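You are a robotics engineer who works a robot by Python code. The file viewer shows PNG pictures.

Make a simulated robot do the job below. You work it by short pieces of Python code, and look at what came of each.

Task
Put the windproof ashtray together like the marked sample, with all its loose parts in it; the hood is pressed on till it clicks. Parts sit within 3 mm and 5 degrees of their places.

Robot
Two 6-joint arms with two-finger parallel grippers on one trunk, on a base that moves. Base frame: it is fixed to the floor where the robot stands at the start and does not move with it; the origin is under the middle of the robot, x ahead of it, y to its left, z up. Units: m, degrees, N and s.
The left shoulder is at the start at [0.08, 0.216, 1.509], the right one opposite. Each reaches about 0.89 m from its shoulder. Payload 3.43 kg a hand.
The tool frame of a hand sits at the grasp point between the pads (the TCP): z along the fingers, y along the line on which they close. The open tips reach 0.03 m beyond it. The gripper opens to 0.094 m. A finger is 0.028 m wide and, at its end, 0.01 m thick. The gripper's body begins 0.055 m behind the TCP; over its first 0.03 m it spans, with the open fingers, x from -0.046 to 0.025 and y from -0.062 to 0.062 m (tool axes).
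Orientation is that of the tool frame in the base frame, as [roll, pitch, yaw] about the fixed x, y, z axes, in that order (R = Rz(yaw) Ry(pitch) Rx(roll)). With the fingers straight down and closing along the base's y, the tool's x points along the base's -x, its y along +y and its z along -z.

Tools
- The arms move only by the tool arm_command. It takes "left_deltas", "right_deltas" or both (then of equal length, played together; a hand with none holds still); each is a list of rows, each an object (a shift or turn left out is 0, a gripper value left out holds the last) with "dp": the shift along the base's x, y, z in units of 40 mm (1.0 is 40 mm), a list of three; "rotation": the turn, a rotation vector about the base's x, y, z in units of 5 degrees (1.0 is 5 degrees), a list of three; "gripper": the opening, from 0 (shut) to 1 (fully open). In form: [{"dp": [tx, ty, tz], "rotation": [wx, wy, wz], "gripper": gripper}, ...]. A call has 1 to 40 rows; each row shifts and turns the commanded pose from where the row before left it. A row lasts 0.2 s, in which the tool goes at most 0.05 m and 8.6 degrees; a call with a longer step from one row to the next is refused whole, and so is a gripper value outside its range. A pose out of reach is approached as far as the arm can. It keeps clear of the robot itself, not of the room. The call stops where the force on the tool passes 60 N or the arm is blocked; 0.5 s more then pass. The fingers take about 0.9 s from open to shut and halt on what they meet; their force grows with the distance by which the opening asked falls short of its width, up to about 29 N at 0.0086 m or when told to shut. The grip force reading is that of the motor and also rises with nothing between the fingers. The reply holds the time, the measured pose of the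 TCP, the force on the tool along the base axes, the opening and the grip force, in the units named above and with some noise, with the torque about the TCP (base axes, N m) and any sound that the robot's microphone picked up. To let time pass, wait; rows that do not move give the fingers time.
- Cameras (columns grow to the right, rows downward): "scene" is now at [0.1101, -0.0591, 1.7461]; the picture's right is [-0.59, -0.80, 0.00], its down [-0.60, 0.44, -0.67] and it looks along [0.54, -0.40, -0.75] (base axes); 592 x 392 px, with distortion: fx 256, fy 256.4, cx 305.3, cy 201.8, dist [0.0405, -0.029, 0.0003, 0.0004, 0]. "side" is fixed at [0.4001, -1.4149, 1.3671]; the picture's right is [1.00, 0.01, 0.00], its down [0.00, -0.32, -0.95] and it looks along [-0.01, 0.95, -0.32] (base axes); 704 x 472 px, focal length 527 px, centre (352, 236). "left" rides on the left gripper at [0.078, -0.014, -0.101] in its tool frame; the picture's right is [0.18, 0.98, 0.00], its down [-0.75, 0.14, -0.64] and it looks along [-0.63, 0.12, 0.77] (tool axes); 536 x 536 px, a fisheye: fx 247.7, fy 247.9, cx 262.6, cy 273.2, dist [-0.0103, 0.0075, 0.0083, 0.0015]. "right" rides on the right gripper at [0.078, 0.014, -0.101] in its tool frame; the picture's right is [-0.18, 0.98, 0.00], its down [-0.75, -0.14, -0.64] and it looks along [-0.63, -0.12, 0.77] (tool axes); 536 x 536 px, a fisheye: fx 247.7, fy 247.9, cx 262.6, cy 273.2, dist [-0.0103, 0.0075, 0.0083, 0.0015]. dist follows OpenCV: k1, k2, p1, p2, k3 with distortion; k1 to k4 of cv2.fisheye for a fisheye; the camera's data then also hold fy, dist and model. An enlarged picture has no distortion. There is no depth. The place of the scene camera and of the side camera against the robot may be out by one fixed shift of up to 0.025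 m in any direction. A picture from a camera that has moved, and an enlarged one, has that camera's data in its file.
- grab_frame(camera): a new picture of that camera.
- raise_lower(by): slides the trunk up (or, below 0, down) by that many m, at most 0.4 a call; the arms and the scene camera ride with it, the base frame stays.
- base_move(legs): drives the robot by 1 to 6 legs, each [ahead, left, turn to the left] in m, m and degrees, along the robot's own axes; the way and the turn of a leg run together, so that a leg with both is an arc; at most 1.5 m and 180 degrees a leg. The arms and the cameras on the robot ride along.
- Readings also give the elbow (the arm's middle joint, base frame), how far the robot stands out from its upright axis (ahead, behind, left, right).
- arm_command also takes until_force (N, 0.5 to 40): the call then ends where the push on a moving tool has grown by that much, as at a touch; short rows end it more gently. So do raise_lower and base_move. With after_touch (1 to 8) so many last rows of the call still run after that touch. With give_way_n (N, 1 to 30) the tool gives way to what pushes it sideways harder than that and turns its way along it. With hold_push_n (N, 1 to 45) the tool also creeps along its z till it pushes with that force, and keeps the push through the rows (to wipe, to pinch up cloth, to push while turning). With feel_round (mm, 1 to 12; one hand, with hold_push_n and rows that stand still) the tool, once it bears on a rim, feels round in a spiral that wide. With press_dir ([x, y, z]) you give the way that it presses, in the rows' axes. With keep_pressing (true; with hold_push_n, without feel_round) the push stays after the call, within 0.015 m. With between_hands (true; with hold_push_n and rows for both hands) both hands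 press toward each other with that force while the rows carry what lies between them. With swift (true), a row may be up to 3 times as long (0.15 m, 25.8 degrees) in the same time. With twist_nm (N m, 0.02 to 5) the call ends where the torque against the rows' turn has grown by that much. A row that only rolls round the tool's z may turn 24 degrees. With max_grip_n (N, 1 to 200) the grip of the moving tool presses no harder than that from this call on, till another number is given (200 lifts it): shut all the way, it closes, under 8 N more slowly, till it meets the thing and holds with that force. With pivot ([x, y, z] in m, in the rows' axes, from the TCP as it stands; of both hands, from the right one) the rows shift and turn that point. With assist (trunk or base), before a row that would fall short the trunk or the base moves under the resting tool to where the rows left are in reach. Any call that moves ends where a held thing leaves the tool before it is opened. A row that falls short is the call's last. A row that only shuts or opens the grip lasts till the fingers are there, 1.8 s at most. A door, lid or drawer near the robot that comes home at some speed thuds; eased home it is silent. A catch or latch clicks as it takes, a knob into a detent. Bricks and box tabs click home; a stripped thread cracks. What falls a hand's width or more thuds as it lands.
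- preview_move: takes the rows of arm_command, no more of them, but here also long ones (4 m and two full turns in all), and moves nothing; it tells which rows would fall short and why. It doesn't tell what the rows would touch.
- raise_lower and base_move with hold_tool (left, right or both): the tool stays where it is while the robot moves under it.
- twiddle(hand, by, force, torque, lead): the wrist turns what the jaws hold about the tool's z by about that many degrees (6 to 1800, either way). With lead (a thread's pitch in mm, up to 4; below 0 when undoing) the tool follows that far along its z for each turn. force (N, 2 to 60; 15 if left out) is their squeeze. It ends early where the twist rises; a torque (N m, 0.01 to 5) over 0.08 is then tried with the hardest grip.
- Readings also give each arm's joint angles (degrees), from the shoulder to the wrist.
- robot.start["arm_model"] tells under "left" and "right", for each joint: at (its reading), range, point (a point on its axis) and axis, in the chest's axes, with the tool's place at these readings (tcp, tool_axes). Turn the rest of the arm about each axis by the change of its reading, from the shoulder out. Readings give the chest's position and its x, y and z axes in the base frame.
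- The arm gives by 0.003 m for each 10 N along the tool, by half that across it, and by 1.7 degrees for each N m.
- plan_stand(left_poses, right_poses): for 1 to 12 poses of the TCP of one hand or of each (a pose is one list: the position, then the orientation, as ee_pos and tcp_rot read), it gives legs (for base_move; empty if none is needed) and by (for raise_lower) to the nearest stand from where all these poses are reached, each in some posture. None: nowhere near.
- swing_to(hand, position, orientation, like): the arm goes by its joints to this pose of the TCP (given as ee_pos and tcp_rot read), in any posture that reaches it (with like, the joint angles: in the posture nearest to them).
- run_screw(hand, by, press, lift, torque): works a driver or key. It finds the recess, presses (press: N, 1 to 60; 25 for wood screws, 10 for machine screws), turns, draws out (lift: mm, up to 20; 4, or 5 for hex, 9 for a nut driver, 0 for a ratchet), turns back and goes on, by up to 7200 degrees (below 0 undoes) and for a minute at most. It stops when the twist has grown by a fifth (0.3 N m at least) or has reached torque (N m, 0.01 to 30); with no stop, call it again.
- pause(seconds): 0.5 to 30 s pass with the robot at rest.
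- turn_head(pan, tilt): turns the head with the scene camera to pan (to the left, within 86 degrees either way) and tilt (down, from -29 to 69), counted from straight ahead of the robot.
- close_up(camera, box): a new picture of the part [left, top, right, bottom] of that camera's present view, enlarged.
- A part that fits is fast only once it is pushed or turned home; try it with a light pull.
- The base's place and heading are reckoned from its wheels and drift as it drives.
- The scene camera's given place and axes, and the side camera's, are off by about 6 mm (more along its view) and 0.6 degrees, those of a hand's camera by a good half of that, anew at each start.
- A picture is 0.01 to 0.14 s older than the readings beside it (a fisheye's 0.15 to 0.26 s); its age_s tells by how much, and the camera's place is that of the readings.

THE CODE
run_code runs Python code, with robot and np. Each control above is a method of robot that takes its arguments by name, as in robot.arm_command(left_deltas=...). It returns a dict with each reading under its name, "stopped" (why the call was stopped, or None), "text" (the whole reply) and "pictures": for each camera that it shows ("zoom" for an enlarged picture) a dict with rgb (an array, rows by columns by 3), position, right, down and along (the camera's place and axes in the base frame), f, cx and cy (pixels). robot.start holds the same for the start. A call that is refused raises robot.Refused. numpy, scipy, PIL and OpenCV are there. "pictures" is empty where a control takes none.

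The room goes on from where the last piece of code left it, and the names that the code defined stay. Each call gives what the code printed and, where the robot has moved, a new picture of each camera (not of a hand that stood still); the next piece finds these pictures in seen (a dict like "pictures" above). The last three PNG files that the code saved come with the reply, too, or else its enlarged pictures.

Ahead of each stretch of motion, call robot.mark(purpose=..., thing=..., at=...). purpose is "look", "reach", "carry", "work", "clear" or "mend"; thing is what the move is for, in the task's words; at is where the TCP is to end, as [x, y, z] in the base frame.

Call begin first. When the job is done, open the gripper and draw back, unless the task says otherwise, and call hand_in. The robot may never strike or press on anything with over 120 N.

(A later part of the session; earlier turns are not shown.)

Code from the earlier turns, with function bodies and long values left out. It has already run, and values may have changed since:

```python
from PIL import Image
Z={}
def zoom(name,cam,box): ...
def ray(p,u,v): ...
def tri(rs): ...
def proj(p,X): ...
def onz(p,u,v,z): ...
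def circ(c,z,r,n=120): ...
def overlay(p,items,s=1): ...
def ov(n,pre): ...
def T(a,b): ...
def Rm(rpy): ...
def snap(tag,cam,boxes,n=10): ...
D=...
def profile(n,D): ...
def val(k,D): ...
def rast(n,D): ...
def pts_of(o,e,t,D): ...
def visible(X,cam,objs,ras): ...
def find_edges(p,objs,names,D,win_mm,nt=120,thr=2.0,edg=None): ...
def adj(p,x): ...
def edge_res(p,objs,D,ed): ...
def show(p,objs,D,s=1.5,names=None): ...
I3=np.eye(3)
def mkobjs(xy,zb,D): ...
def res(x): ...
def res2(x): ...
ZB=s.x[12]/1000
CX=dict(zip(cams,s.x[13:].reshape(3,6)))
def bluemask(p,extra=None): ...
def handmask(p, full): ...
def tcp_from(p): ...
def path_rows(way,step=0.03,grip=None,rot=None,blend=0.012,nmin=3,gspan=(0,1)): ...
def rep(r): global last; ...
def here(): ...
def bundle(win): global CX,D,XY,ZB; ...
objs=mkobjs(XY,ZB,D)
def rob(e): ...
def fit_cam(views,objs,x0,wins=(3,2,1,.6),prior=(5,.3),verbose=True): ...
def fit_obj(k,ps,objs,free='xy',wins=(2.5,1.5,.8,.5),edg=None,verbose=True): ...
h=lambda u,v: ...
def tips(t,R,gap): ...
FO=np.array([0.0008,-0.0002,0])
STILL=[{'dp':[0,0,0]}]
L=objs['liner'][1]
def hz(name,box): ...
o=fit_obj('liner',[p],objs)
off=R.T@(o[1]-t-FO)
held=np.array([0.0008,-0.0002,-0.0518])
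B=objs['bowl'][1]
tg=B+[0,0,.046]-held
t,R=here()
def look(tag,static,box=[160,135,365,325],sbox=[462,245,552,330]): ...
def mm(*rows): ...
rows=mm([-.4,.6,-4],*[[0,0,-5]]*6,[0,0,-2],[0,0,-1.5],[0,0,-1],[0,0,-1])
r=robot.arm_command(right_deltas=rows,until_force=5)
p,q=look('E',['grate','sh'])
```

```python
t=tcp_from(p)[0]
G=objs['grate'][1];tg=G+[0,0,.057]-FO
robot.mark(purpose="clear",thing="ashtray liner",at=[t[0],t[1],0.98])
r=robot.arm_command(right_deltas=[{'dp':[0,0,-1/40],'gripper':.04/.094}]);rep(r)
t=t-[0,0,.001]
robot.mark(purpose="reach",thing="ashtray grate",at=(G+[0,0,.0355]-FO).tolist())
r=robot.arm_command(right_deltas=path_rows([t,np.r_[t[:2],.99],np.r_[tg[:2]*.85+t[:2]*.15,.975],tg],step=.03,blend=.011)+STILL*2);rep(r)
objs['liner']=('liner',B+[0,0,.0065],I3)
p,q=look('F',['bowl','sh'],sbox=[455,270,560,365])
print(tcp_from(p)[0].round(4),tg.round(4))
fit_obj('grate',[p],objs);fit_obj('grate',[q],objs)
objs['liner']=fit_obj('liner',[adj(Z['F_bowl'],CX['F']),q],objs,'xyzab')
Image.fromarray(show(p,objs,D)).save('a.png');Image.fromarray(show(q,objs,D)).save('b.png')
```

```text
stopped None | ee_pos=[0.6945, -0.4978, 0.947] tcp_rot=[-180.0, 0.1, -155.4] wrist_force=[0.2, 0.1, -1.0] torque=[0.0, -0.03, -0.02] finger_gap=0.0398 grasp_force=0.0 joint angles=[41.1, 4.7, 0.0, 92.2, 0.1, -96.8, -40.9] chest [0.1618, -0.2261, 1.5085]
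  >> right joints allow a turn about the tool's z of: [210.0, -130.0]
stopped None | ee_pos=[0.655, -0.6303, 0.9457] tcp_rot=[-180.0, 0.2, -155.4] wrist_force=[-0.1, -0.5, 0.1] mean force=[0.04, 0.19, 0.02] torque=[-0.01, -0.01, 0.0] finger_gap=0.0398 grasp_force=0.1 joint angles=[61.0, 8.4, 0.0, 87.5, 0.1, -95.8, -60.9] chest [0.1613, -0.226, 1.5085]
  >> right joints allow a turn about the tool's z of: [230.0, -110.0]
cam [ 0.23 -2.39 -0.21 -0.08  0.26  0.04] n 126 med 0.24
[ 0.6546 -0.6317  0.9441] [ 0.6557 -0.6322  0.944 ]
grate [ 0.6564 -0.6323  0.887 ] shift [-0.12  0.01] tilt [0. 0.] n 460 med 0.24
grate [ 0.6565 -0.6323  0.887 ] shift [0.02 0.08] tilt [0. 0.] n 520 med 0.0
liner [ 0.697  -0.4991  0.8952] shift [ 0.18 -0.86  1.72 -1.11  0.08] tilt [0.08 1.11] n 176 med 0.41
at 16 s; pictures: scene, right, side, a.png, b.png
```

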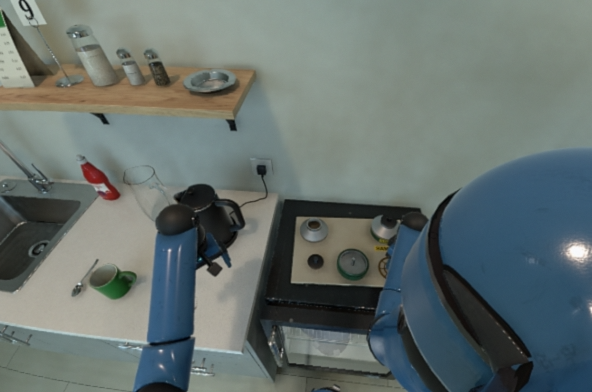

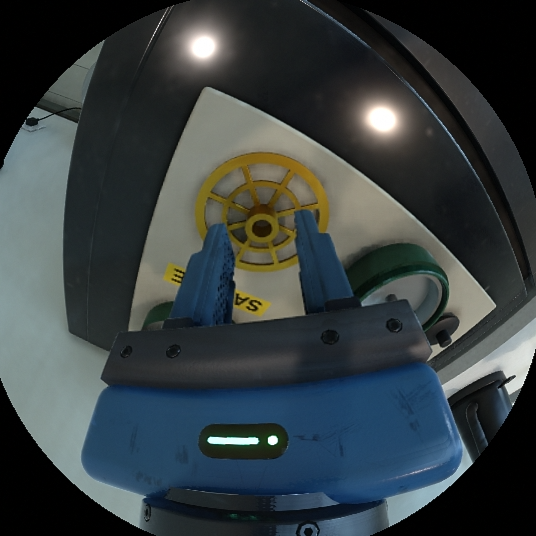

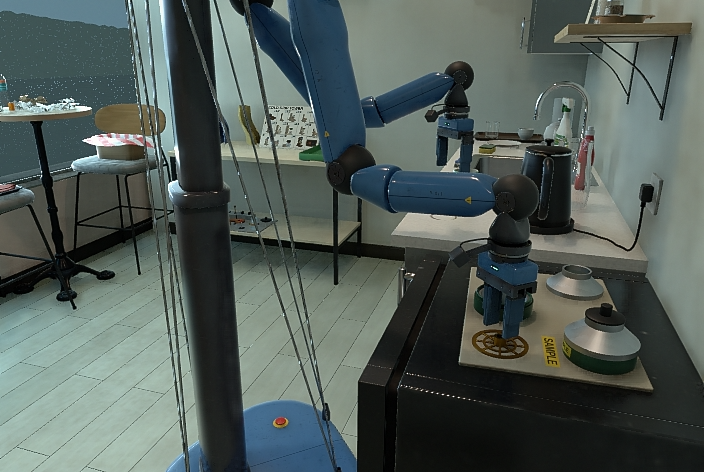

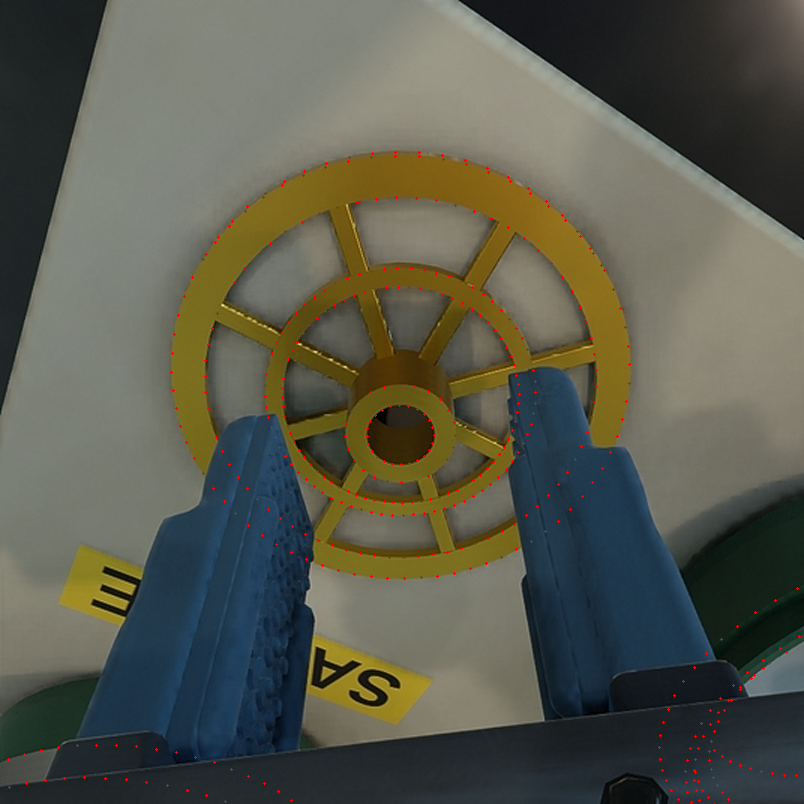

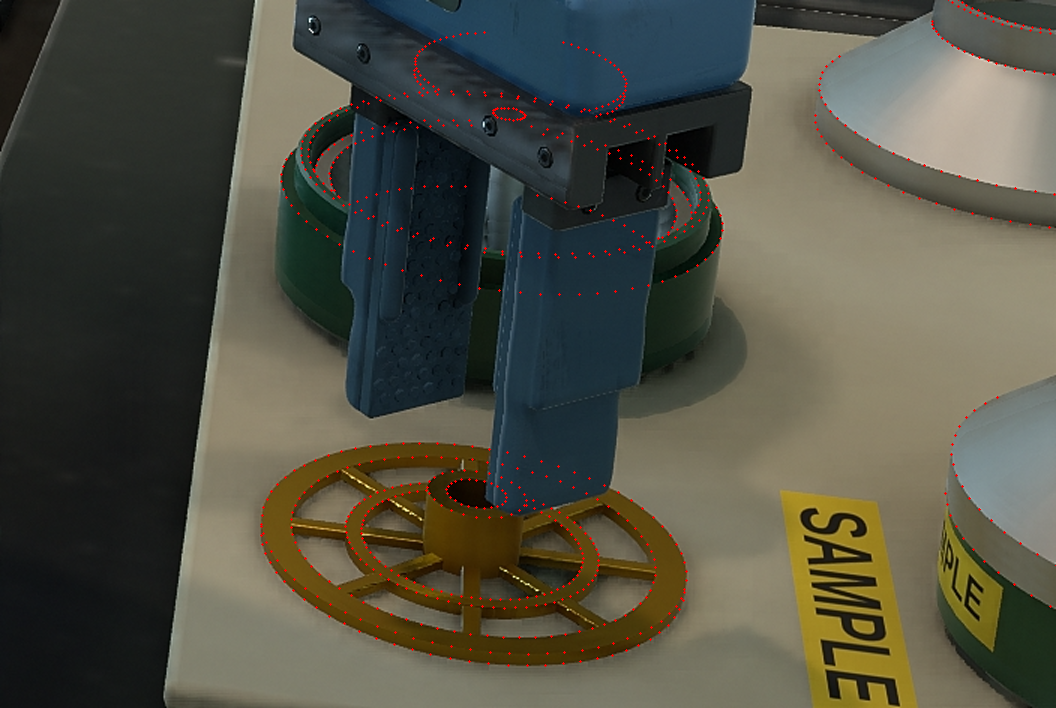

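```python
zoom('Fs_all','scene',[294,208,400,290]);zoom('Fs_b','scene',[330,243,376,285])
pp=Z['Fs_all'];fullsc=robot.grab_frame(camera='scene')['pictures']['scene']
dl=objs['lid'][1]-onz(fullsc,315.5,261.5,ZB+.010)
CX['Fs']=fit_cam([('Fs_all',['hood','lid','bowl']),('Fs_b',['bowl'])],objs,np.r_[dl[:2]*1000,0,0,0,0],wins=(4,3,2,1,.6),prior=(30,1))
ps_=adj(Z['Fs_b'],CX['Fs'])
objs['liner']=('liner',B+[0,0,.007],I3)
fit_obj('liner',[ps_,adj(Z['F_bowl'],CX['F'])],objs,'xyzab')
objs['liner']=fit_obj('liner',[ps_,adj(Z['F_bowl'],CX['F'])],objs,'xyz')
Image.fromarray(show(ps_,objs,D)).save('b.png')
t=tcp_from(p)[0];tg=G+[0,0,.0355]-FO
r=robot.arm_command(right_deltas=path_rows([t,tg],step=.012,grip=(.04,.033))+[{'gripper':0}]);rep(r)
p,q=look('G',['bowl'],sbox=[455,290,550,375])
objs['grate']=fit_obj('grate',[p,q],objs,'xyzab')
t=tcp_from(p)[0];held=objs['grate'][1]-t;print(t.round(4),held.round(4))
Image.fromarray(np.hstack([show(p,objs,D,1)[:472],show(q,objs,D,1)])).save('a.png')
```

```text
cam [23.7  15.15 -0.29 -1.27  1.   -0.67] n 1292 med 0.63
liner [ 0.6974 -0.4986  0.8954] shift [ 0.5  -0.3   1.39  1.67 -0.89] tilt [-0.89 -1.66] n 285 med 0.61
liner [ 0.697  -0.4991  0.8953] shift [ 0.11 -0.79  1.37] tilt [0. 0.] n 274 med 0.77
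stopped None | ee_pos=[0.6558, -0.6308, 0.9232] tcp_rot=[179.9, 0.1, -155.4] wrist_force=[-1.0, 0.4, 0.1] torque=[-0.02, -0.01, 0.0] finger_gap=0.021 grasp_force=29.6 joint angles=[61.0, 8.9, 0.0, 82.9, 0.1, -91.9, -60.8] chest [0.1614, -0.2259, 1.5085]
  >> right joints allow a turn about the tool's z of: [230.0, -110.0]
cam [ 1.43 -2.22 -1.28 -0.22  0.19  0.17] n 28 med 0.05
grate [ 0.6571 -0.6324  0.8869] shift [ 0.55 -0.06 -0.07  0.09 -0.06] tilt [-0.06 -0.09] n 797 med 0.25
[ 0.6569 -0.6322  0.9223] [ 0.0002 -0.0002 -0.0354]
at 18 s; pictures: scene, right, side, b.png, a.png
```

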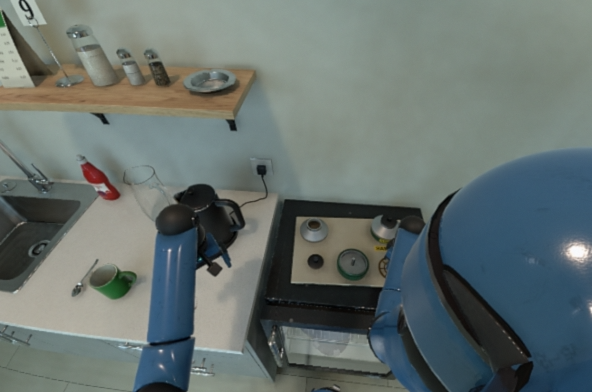

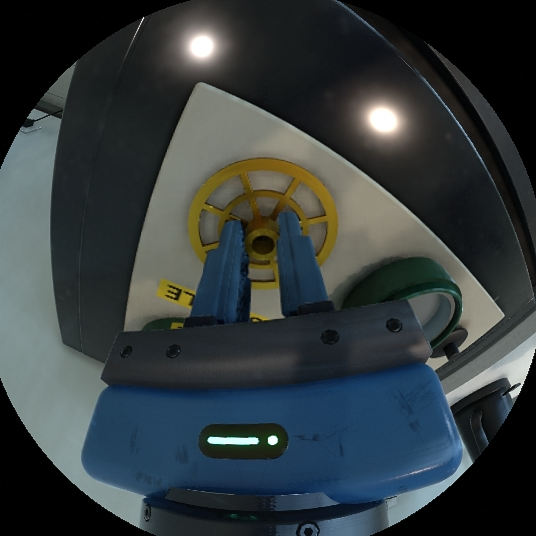

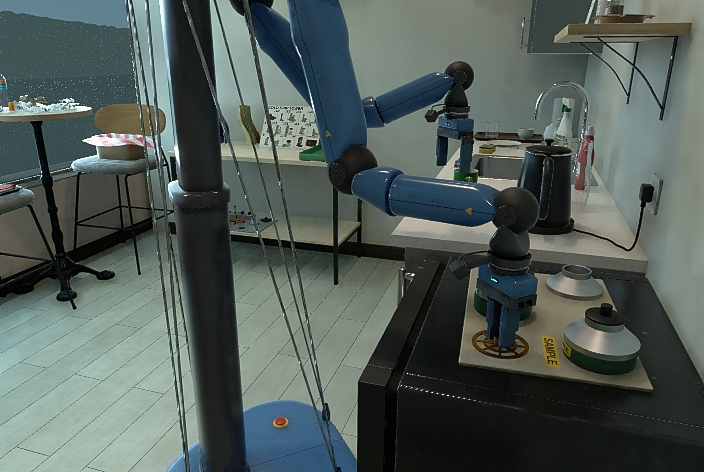

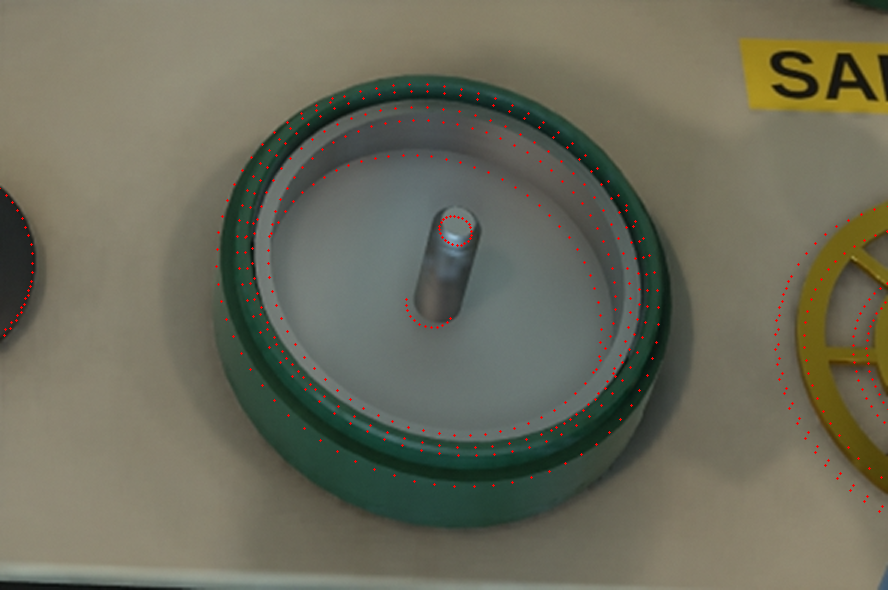

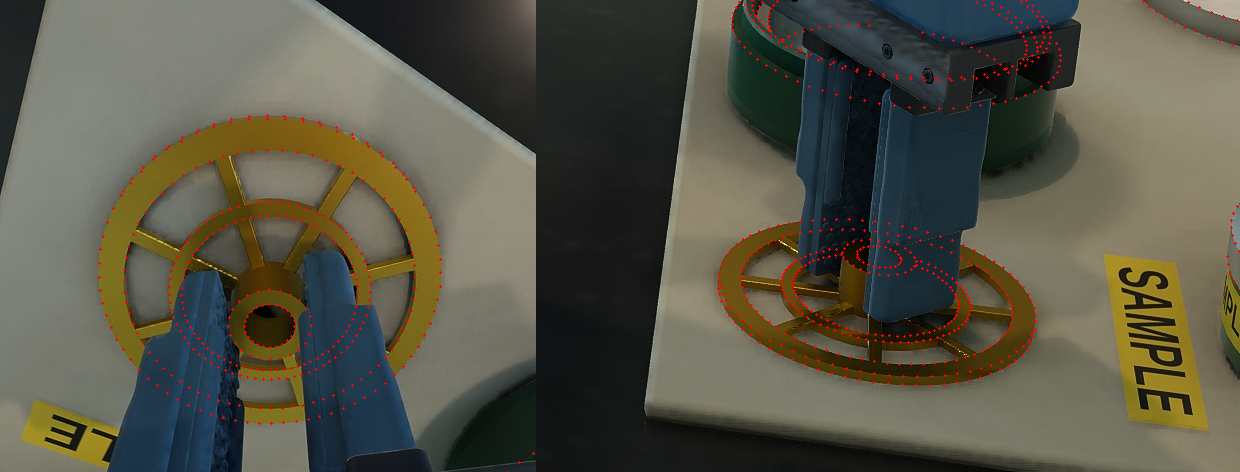

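```python
objs['liner']=('liner',np.array([.6971,-.4984,.8947]),I3)
L=objs['liner'][1];tg=L+[0,0,.044+.007]-held
robot.mark(purpose="carry",thing="ashtray grate",at=(L+[0,0,.022]-held).tolist())
r=robot.arm_command(right_deltas=path_rows([t,np.r_[t[:2]*.92+tg[:2]*.08,tg[2]+.008],tg+[-.005,-.017,.007],tg],step=.028,blend=.012)+STILL*2);rep(r)
objs['grate']=('grate',tg+held,I3)
p,q=look('H',['lid','sh'])
t=tcp_from(p)[0];print(t.round(4),tg.round(4))
objs['grate']=('grate',t+held,I3)
objs['grate']=fit_obj('grate',[p],objs,'xyzab',wins=(1.5,.8,.5))
objs['grate']=fit_obj('grate',[p,q],objs,'xyzab',wins=(1.5,.8,.5))
fit_obj('bowl',[p,q],objs,wins=(1,.6))
objs['liner']=fit_obj('liner',[p,q],objs,'xyz',wins=(1.2,.8,.5))
p2=adj(zoom('H_hub','right',[225,195,305,275]),CX['H'])
Image.fromarray(np.hstack([show(p,objs,D),show(p2,objs,D)])).save('a.png');Image.fromarray(show(q,objs,D)).save('b.png')
```

```text
stopped None | ee_pos=[0.6965, -0.4982, 0.9833] tcp_rot=[179.8, 0.0, -155.3] wrist_force=[-0.7, 0.8, -0.9] mean force=[-0.13, 0.2, -0.69] torque=[0.01, 0.0, 0.02] finger_gap=0.0209 grasp_force=28.6 joint angles=[41.1, 5.3, 0.0, 98.1, 0.1, -103.4, -40.9] chest [0.1616, -0.226, 1.5085]
  >> right joints allow a turn about the tool's z of: [210.0, -130.0]
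cam [ 1.76 -2.71 -0.28 -0.    0.3   0.17] n 510 med 0.12
[ 0.6968 -0.4985  0.9813] [ 0.6969 -0.4982  0.9811]
grate [ 0.6969 -0.4987  0.9461] shift [-0.02 -0.    0.17 -0.01 -0.08] tilt [-0.08  0.01] n 374 med 0.22
grate [ 0.6971 -0.4987  0.9456] shift [ 0.17  0.03 -0.49  0.14  0.03] tilt [-0.05 -0.13] n 785 med 0.25
bowl [ 0.6968 -0.4982  0.887 ] shift [-0.03  0.07] tilt [0. 0.] n 393 med 0.23
liner [ 0.6971 -0.4984  0.8949] shift [ 0.05 -0.02  0.22] tilt [0. 0.] n 175 med 0.03
at 21 s; pictures: scene, right, side, a.png, b.png
```

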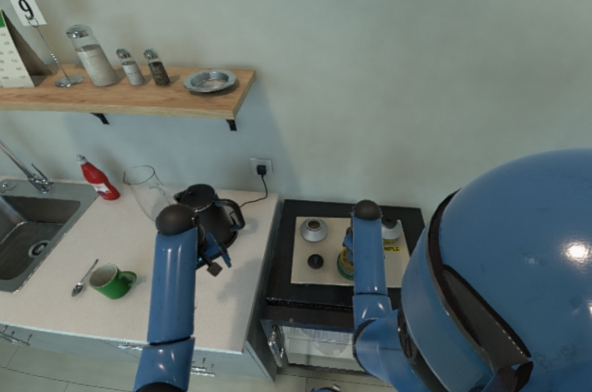

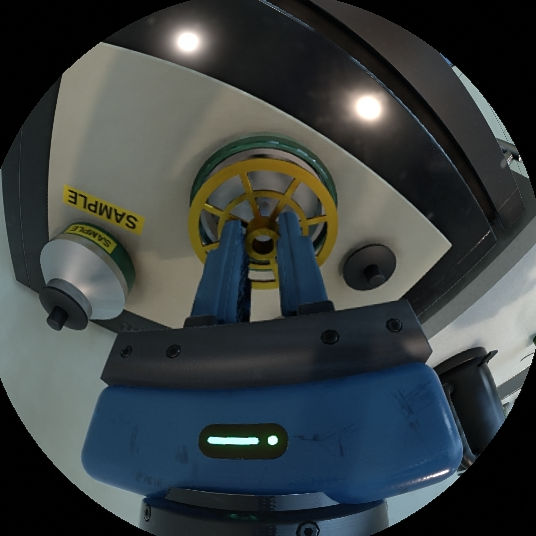

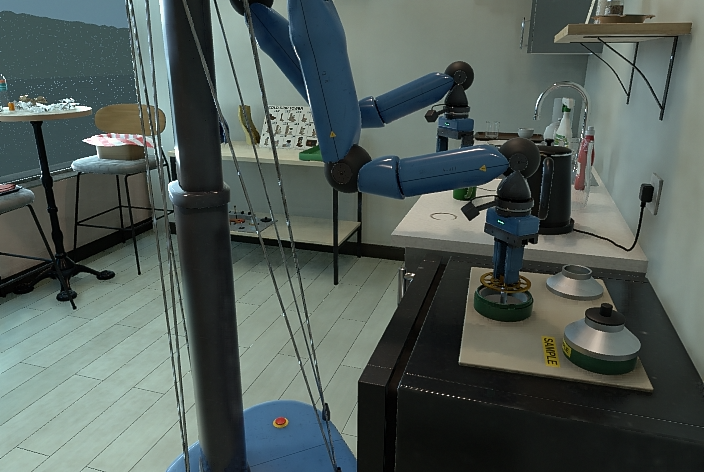

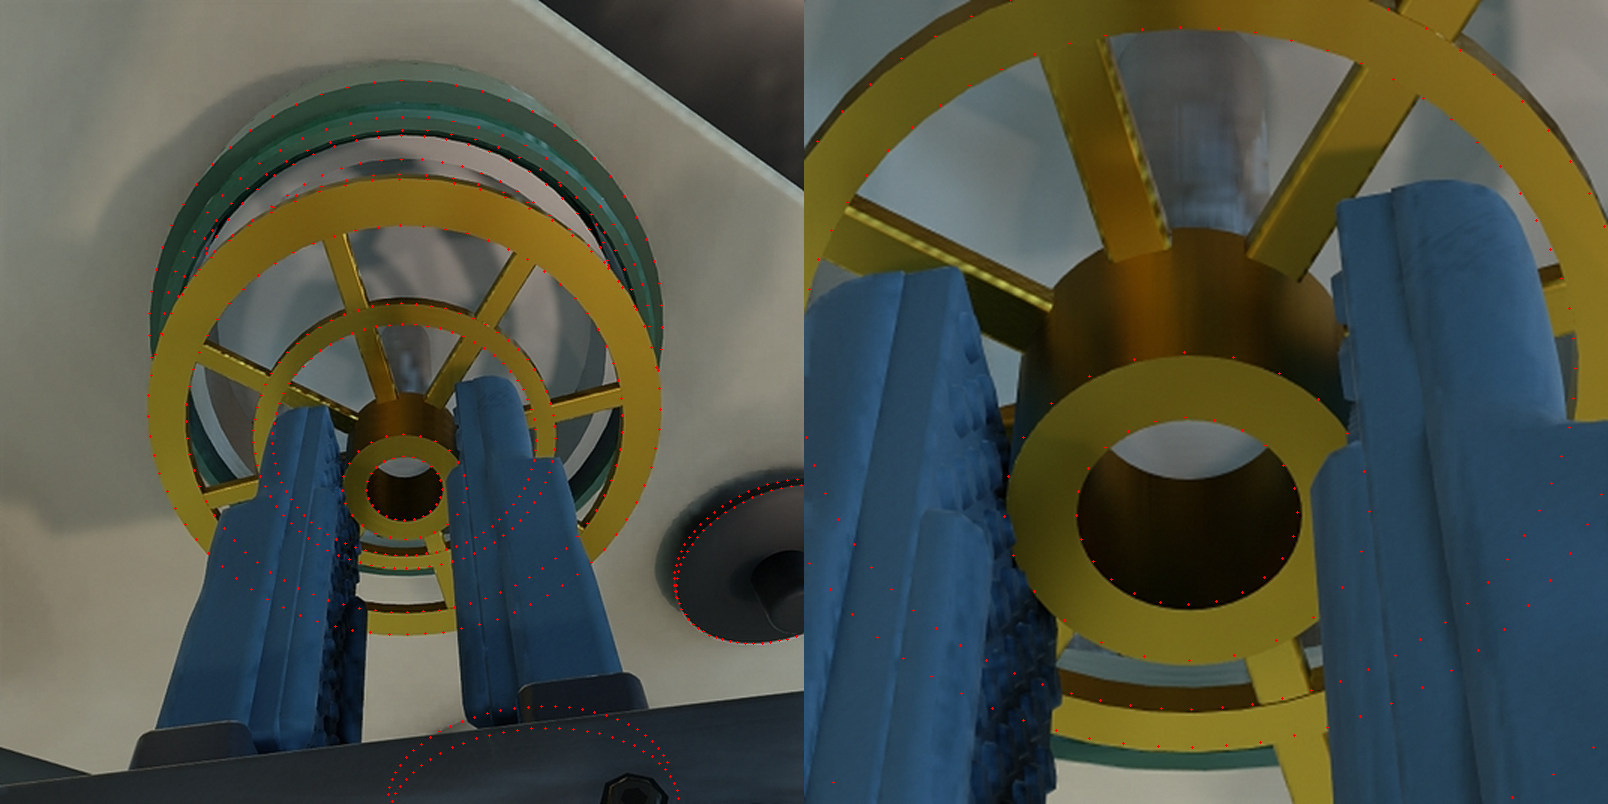

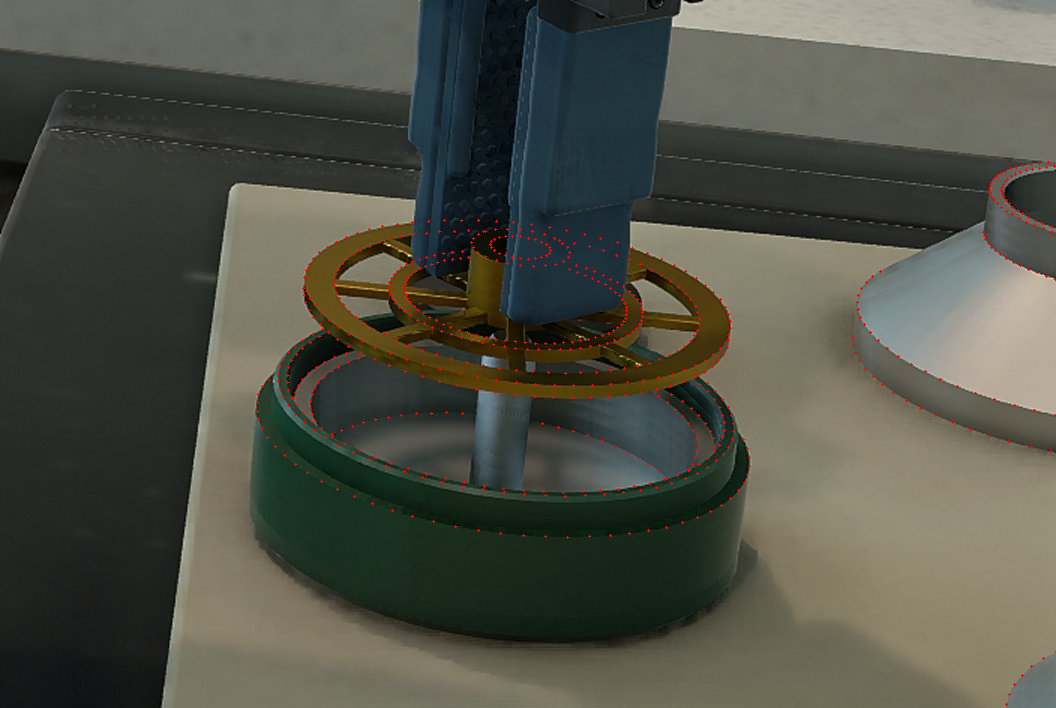

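```python
rows=mm([0,.3,-4],*[[0,0,-5]]*4,[0,0,-2.5],[0,0,-1.5],[0,0,-1],[0,0,-1],[0,0,-1],[0,0,-1])
r=robot.arm_command(right_deltas=rows,until_force=4);rep(r)
objs['grate']=('grate',objs['liner'][1]+[0,0,.022],I3)
p,q=look('I',['lid','sh'])
t=tcp_from(p)[0];print(t.round(4),(t+held).round(4))
objs['grate']=fit_obj('grate',[p,q],objs,'xyzab',wins=(1.5,.8,.5))
fit_obj('bowl',[p,q],objs,wins=(1,.6))
Image.fromarray(np.hstack([show(p,objs,D,1)[:472],show(q,objs,D,1)])).save('a.png')
```

```text
stopped stopped in row 11 (right hand): the force on the tool changed by as much as was asked; the commanded pose now lies on the row's line, as far along as the tool got | ee_pos=[0.6966, -0.4975, 0.9547] tcp_rot=[179.8, 0.0, -155.3] wrist_force=[1.1, -1.0, -0.5] torque=[0.0, -0.01, -0.03] finger_gap=0.0209 grasp_force=28.8 joint angles=[41.0, 5.0, 0.0, 93.3, 0.1, -98.3, -40.9] chest [0.1617, -0.2261, 1.5085]
  >> right joints allow a turn about the tool's z of: [210.0, -130.0]
  >> stopped in row 11 (right hand): the force on the tool changed by as much as was asked; the commanded pose now lies on the row's line, as far along as the tool got
cam [ 0.8  -3.17 -0.05  0.44  0.32  0.14] n 320 med 0.46
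[ 0.6967 -0.4977  0.9542] [ 0.6968 -0.4979  0.9189]
grate [ 0.6978 -0.4979  0.9169] shift [ 0.65  0.52  0.01 -0.   -0.16] tilt [-0.16  0.  ] n 593 med 0.58
bowl [ 0.6969 -0.4979  0.887 ] shift [0.06 0.36] tilt [0. 0.] n 478 med 0.56
at 23 s; pictures: scene, right, side, a.png
```

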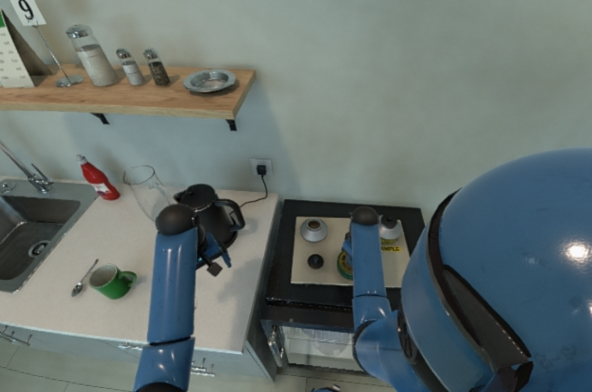

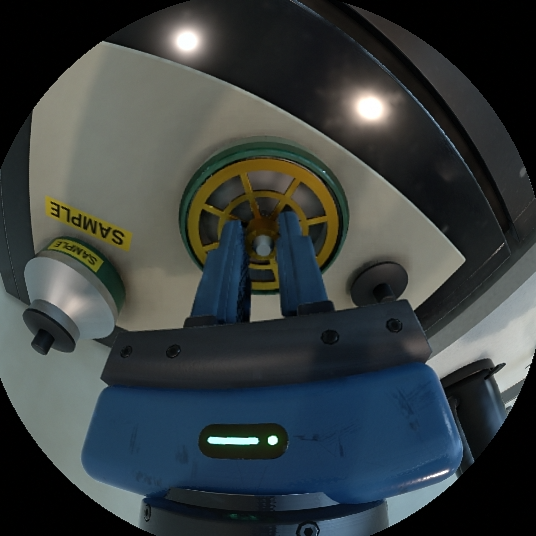

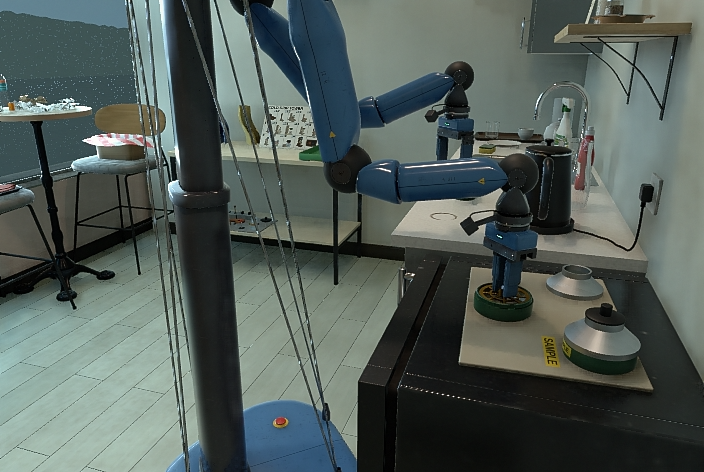

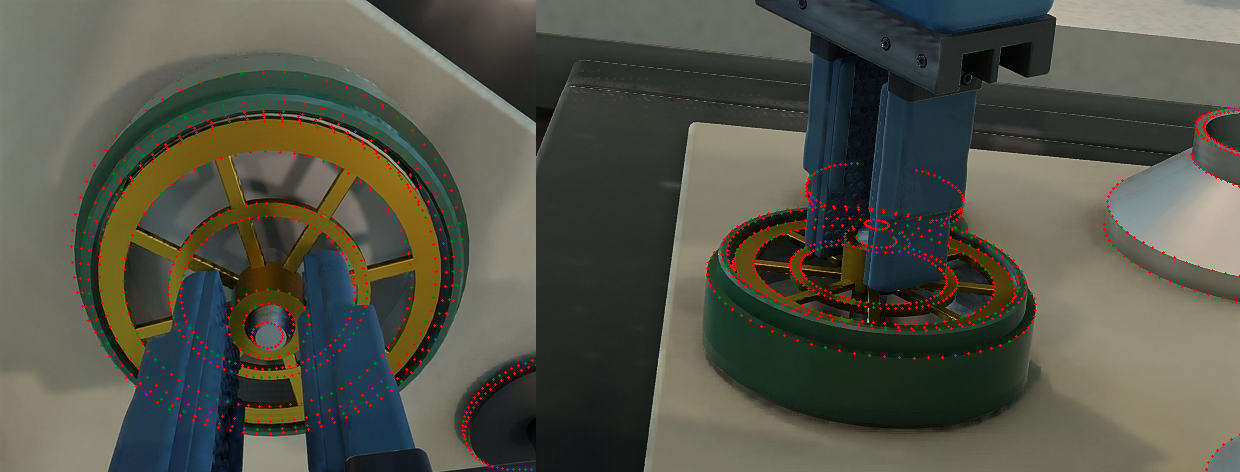

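```python
t=np.array([.6970,-.4983,.9526])
Hd=objs['hood'][1];tg=Hd+[0,0,.087]-FO
robot.mark(purpose="clear",thing="ashtray grate",at=[t[0],t[1],0.98])
r=robot.arm_command(right_deltas=[{'gripper':.04/.094}]);rep(r)
robot.mark(purpose="reach",thing="ashtray hood",at=(Hd+[0,0,.065]-FO).tolist())
r=robot.arm_command(right_deltas=path_rows([t,np.r_[t[:2],.988],np.r_[tg[:2]*.85+t[:2]*.15,.986],tg],step=.034,blend=.011,grip=(.04,.08),gspan=(.2,.8))+STILL*2);rep(r)
p,q=look('J',['lid','sh','hood'],sbox=[462,240,625,330])
t=tcp_from(p)[0];print(t.round(4),tg.round(4))
fit_obj('hood',[p],objs);fit_obj('hood',[q],objs)
q2=adj(zoom('J_sb','side',[465,272,543,327]),CX['sd'])
fit_obj('bowl',[q2],objs,wins=(1,.6))
objs['grate']=fit_obj('grate',[q2],objs,'xzab',wins=(1.5,.8,.5))
Image.fromarray(show(p,objs,D)).save('a.png');Image.fromarray(np.hstack([q2['rgb'],show(q2,objs,D,1)])).save('b.png')
```

```text
stopped None | ee_pos=[0.6956, -0.4967, 0.9536] tcp_rot=[179.8, 0.0, -155.3] wrist_force=[-0.3, -0.4, 0.2] mean force=[0.29, 0.15, -0.23] torque=[0.0, -0.06, -0.03] finger_gap=0.0401 grasp_force=0.0 joint angles=[41.0, 4.9, 0.0, 93.3, 0.1, -98.3, -40.9] chest [0.1614, -0.226, 1.5085]
  >> right joints allow a turn about the tool's z of: [210.0, -130.0]
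stopped None | ee_pos=[0.8751, -0.3993, 0.9746] tcp_rot=[179.8, 0.0, -155.6] wrist_force=[0.2, 0.0, -0.6] mean force=[0.96, 0.1, -0.16] torque=[0.02, 0.0, -0.02] finger_gap=0.0802 grasp_force=0.0 joint angles=[25.9, 34.4, 0.0, 53.3, 0.2, -87.8, -25.7] chest [0.1615, -0.2259, 1.5085]
  >> right joints allow a turn about the tool's z of: [190.0, -140.0]
Traceback (most recent call last):
  File "code24", line 7, in <module>
    p,q=look('J',['lid','sh','hood'],sbox=[462,240,625,330])
        ~~~~^^^^^^^^^^^^^^^^^^^^^^^^^^^^^^^^^^^^^^^^^^^^^^^^
  File "code18", line 14, in look
    handmask(zoom(tag+'_'+n,'right',b),full);v.append((tag+'_'+n,[n] if n!='sh' else ['sh','sl']))
             ~~~~^^^^^^^^^^^^^^^^^^^^^
  File "code2", line 5, in zoom
    r=robot.close_up(camera=cam,box=box); Z[name]=r['pictures']['zoom']; return Z[name]
Refused: the box must be [left, top, right, bottom]
at 26 s; pictures: scene, right, side, 129_zoom.png
```

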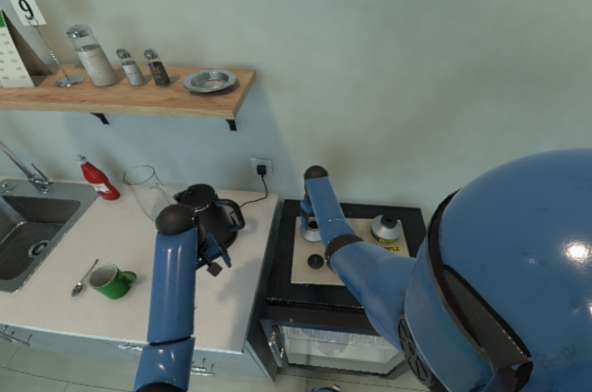

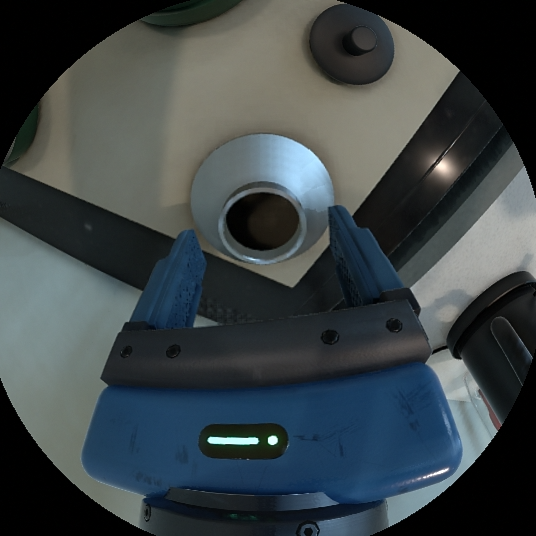

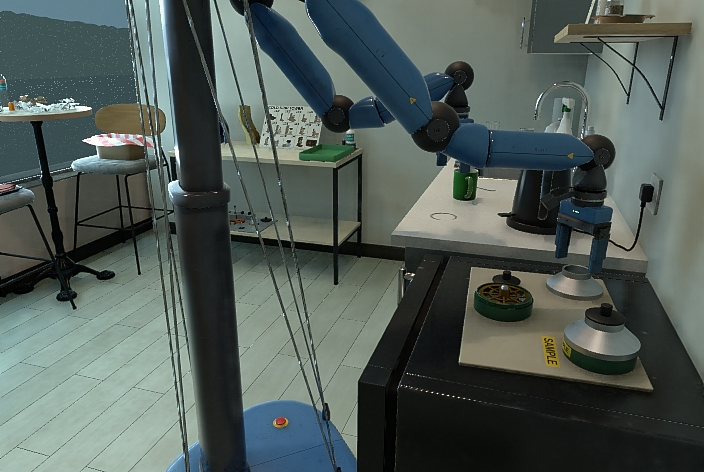

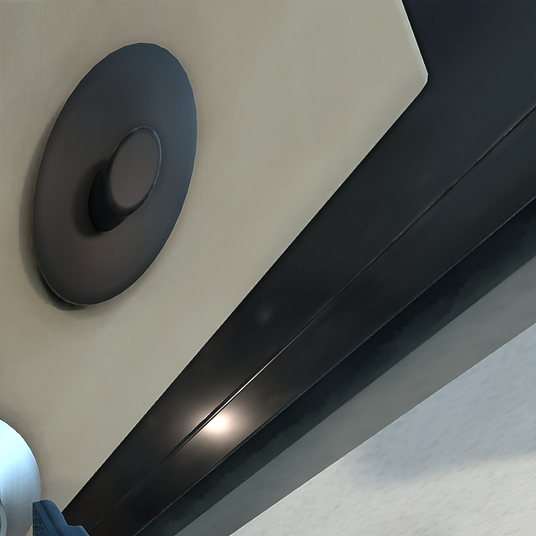

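```python
p,q=look('J',['lid','hood'],sbox=[530,240,625,310])
t=tcp_from(p)[0];print(t.round(4),tg.round(4))
fit_obj('hood',[p],objs);fit_obj('hood',[q],objs)
q2=adj(zoom('J_sb','side',[465,272,543,327]),CX['sd'])
fit_obj('bowl',[q2],objs,wins=(1,.6))
objs['grate']=('grate',objs['liner'][1]+[0,0,.022],I3)
objs['grate']=fit_obj('grate',[q2],objs,'xzab',wins=(1.2,.8,.5))
Image.fromarray(show(p,objs,D)).save('a.png');Image.fromarray(np.hstack([q2['rgb'],show(q2,objs,D,1)])).save('b.png')
```

```text
cam [-0.54 -0.51 -0.06 -0.32  0.    0.42] n 342 med 0.93
[ 0.8742 -0.3976  0.9747] [ 0.8766 -0.4007  0.974 ]
hood [ 0.8775 -0.401   0.887 ] shift [ 0.1  -0.09] tilt [0. 0.] n 228 med 0.8
hood [ 0.8775 -0.4009  0.887 ] shift [ 0.05 -0.  ] tilt [0. 0.] n 375 med 0.24
bowl [ 0.6969 -0.4983  0.887 ] shift [ 0.05 -0.06] tilt [0. 0.] n 312 med 0.13
grate [ 0.6973 -0.4984  0.917 ] shift [0.16 0.04 0.07 0.02] tilt [ 0.02 -0.07] n 443 med 0.24
at 26 s; pictures: a.png, b.png
```

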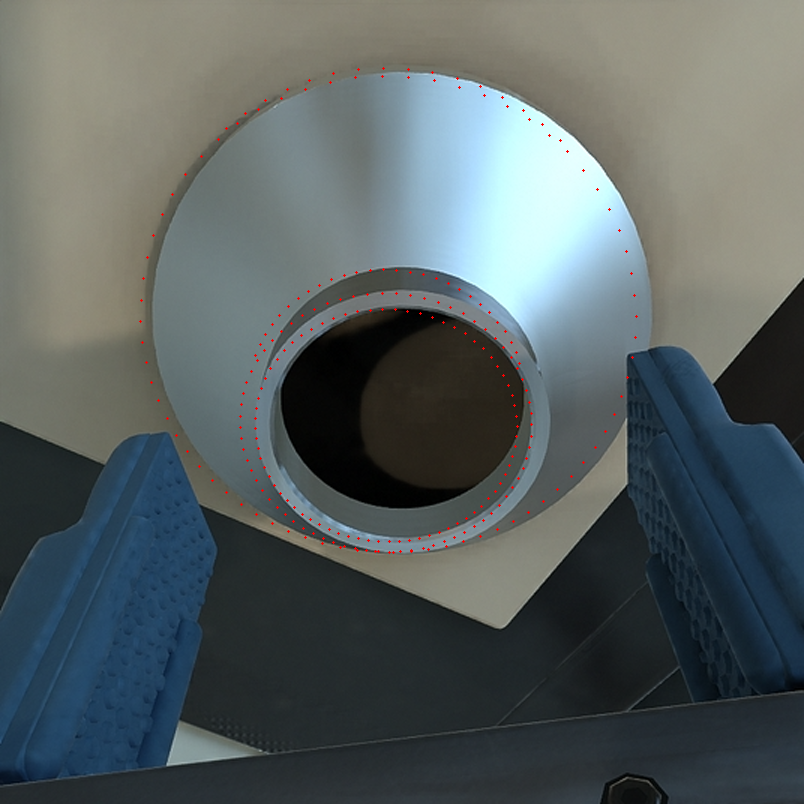

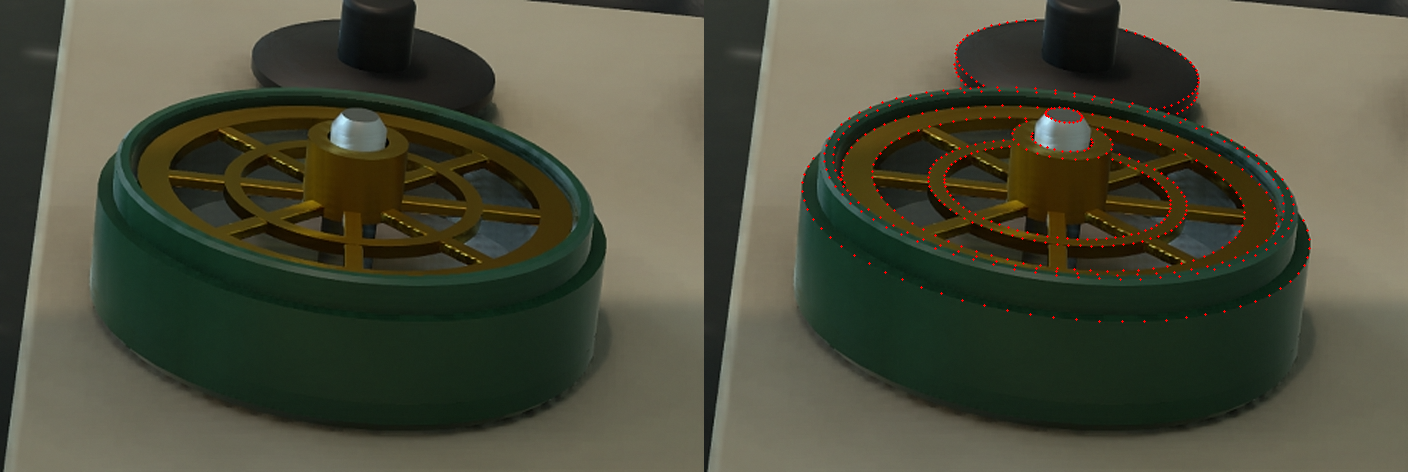

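```python
X0=np.array([1.3,-2.8,-.6,-.12,.27,.13])
def look(tag,static,box=[160,120,365,325],sbox=[462,245,552,330]):
    full=robot.grab_frame(camera='right')['pictures']['right'];Z[tag]=full;v=[]
    for n in static:
        uv=proj(full,np.vstack([circ(objs[n][1],objs[n][1][2]+z,.058 if n!='lid' else .035) for z in (0,.04)]))
        b=np.clip(np.r_[uv.min(0),uv.max(0)],20,516).round().astype(int).tolist()
        if b[2]-b[0]<20 or b[3]-b[1]<20: continue
        handmask(zoom(tag+'_'+n,'right',b),full);v.append((tag+'_'+n,[n] if n!='sh' else ['sh','sl']))
    handmask(zoom(tag+'_m','right',box),full)
    x=fit_cam(v,objs,X0,wins=(2.5,1.5,.8,.5),prior=(3,.1));CX[tag]=x
    q=zoom(tag+'_sd','side',sbox);bluemask(q)
    return adj(Z[tag+'_m'],x),adj(q,CX['sd'])
p,q=look('J',['lid','hood'],sbox=[530,240,625,310])
t,R=tcp_from(p);print(t.round(4),tg.round(4))
fit_obj('hood',[p],objs)
Image.fromarray(np.hstack([show(p,objs,D,1)[:472],overlay(q,[tips(t+FO,R,.0826)])])).save('a.png')
```

```text
cam [ 2.12 -3.53 -0.97 -0.15  0.41  0.1 ] n 589 med 0.23
[ 0.8762 -0.4008  0.9733] [ 0.8766 -0.4007  0.974 ]
hood [ 0.8774 -0.4009  0.887 ] shift [ 0.03 -0.03] tilt [0. 0.] n 405 med 0.25
at 26 s; pictures: a.png
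```

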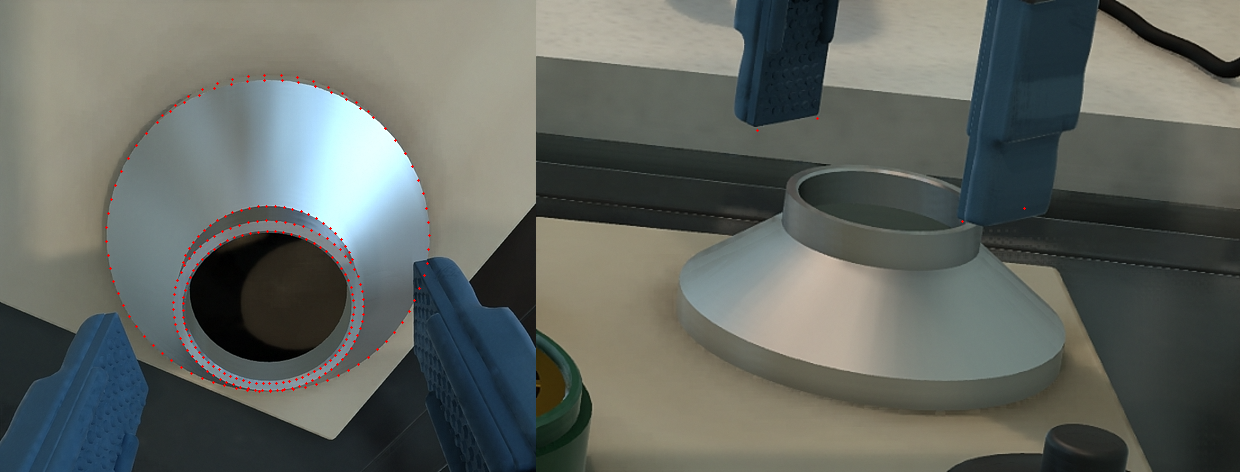

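```python
tg=Hd+[0,0,.0652]-FO
r=robot.arm_command(right_deltas=path_rows([t,tg],step=.012,grip=(.08,.07))+[{'gripper':0}]);rep(r)
p,q=look('K',['lid','hood'],sbox=[530,240,625,310])
objs['hood']=fit_obj('hood',[p,q],objs,'xyzab',wins=(1.5,.8,.5))
t=tcp_from(p)[0];held=objs['hood'][1]-t;print(t.round(4),held.round(4))
Image.fromarray(np.hstack([show(p,objs,D,1)[:472],show(q,objs,D,1)])).save('a.png')
```

```text
stopped None | ee_pos=[0.8761, -0.4005, 0.9554] tcp_rot=[180.0, 0.0, -155.4] wrist_force=[0.3, 0.5, 0.4] torque=[0.02, -0.01, 0.0] finger_gap=0.057 grasp_force=28.9 joint angles=[25.9, 35.4, 0.0, 47.7, 0.1, -83.0, -25.7] chest [0.1616, -0.2259, 1.5085]
  >> right joints allow a turn about the tool's z of: [190.0, -140.0]
cam [ 0.89 -3.32 -1.23 -0.05  0.18  0.02] n 474 med 0.27
hood [ 0.8772 -0.4013  0.8871] shift [-0.19 -0.37  0.18 -0.6   0.34] tilt [0.34 0.6 ] n 599 med 0.56
[ 0.8761 -0.4013  0.9518] [ 0.0012 -0.     -0.0647]
at 28 s; pictures: scene, right, side, a.png
```

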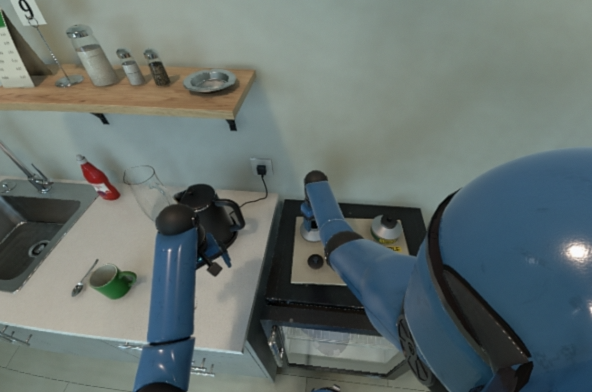

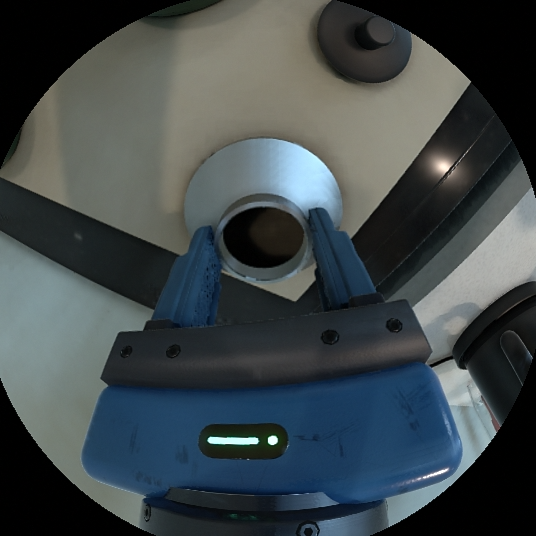

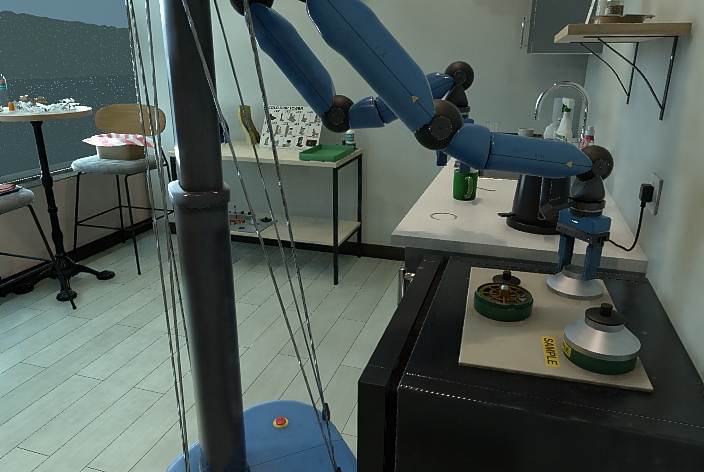

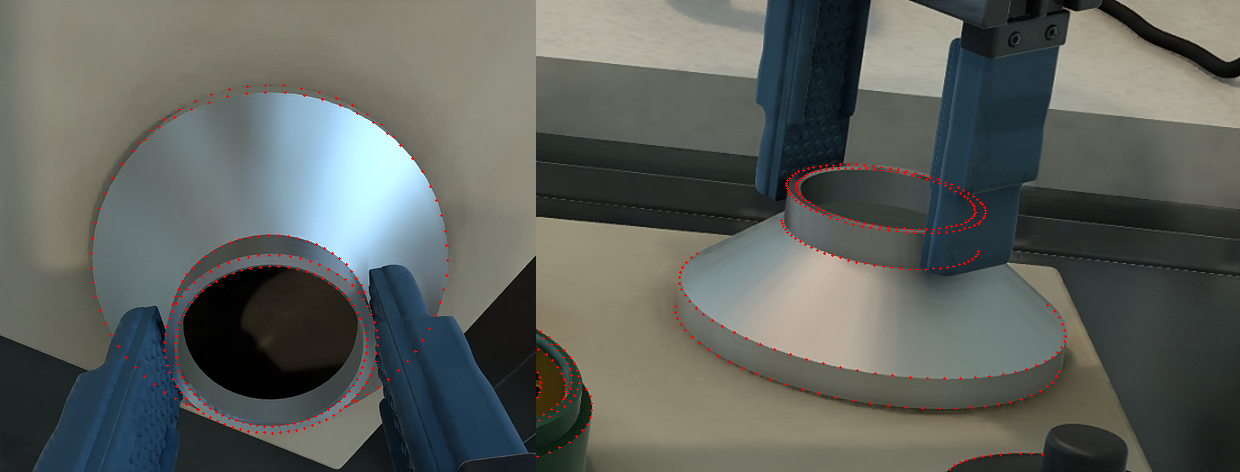

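```python
tg=B+[0,0,.043]-held
robot.mark(purpose="carry",thing="ashtray hood",at=(B+[0,0,.028]-held).tolist())
zt=0.955-held[2]
rows=path_rows([t,np.r_[t[:2]*.95+tg[:2]*.05,t[2]+.04],np.r_[t[:2]*.65+tg[:2]*.35,zt],np.r_[t[:2]*.04+tg[:2]*.96,zt],tg],step=.03,blend=.012)
r=robot.arm_command(right_deltas=rows+STILL*2);rep(r)
objs['hood']=('hood',tg+held,I3)
p,q=look('L',['lid','sh'])
t=tcp_from(p)[0];print(t.round(4),tg.round(4))
objs['hood']=('hood',t+held,I3)
objs['hood']=fit_obj('hood',[p],objs,'xyzab',wins=(1.5,.8,.5))
fit_obj('hood',[q],objs,'xzab',wins=(1.5,.8,.5))
objs['hood']=fit_obj('hood',[p,q],objs,'xyzab',wins=(1.5,.8,.5))
fit_obj('bowl',[p,q],objs,wins=(1,.6))
Image.fromarray(show(p,objs,D)).save('a.png');Image.fromarray(show(q,objs,D)).save('b.png')
```

```text
stopped None | ee_pos=[0.6945, -0.4974, 0.9972] tcp_rot=[180.0, 0.1, -155.5] wrist_force=[0.3, -0.3, -0.1] mean force=[-0.06, 0.07, -1.5] torque=[0.0, 0.0, -0.02] finger_gap=0.057 grasp_force=29.3 joint angles=[41.1, 5.3, 0.0, 100.8, 0.1, -106.0, -40.8] chest [0.1615, -0.226, 1.5085]
  >> right joints allow a turn about the tool's z of: [210.0, -130.0]
cam [ 0.29 -2.87 -1.13 -0.17  0.38  0.12] n 438 med 0.02
[ 0.6956 -0.4984  0.9959] [ 0.6957 -0.4983  0.9946]
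hood [ 0.697  -0.4982  0.931 ] shift [ 0.19  0.26 -0.27 -0.13  0.08] tilt [0.08 0.13] n 339 med 0.24
hood [ 0.697  -0.4982  0.9312] shift [ 0.04  0.2   0.09 -0.03] tilt [0.05 0.04] n 265 med 0.21
hood [ 0.697  -0.4982  0.9311] shift [-0.03 -0.01  0.14  0.01 -0.01] tilt [0.07 0.12] n 598 med 0.24
bowl [ 0.6968 -0.4983  0.887 ] shift [-0.08  0.  ] tilt [0. 0.] n 251 med 0.03
at 32 s; pictures: scene, right, side, a.png, b.png
```

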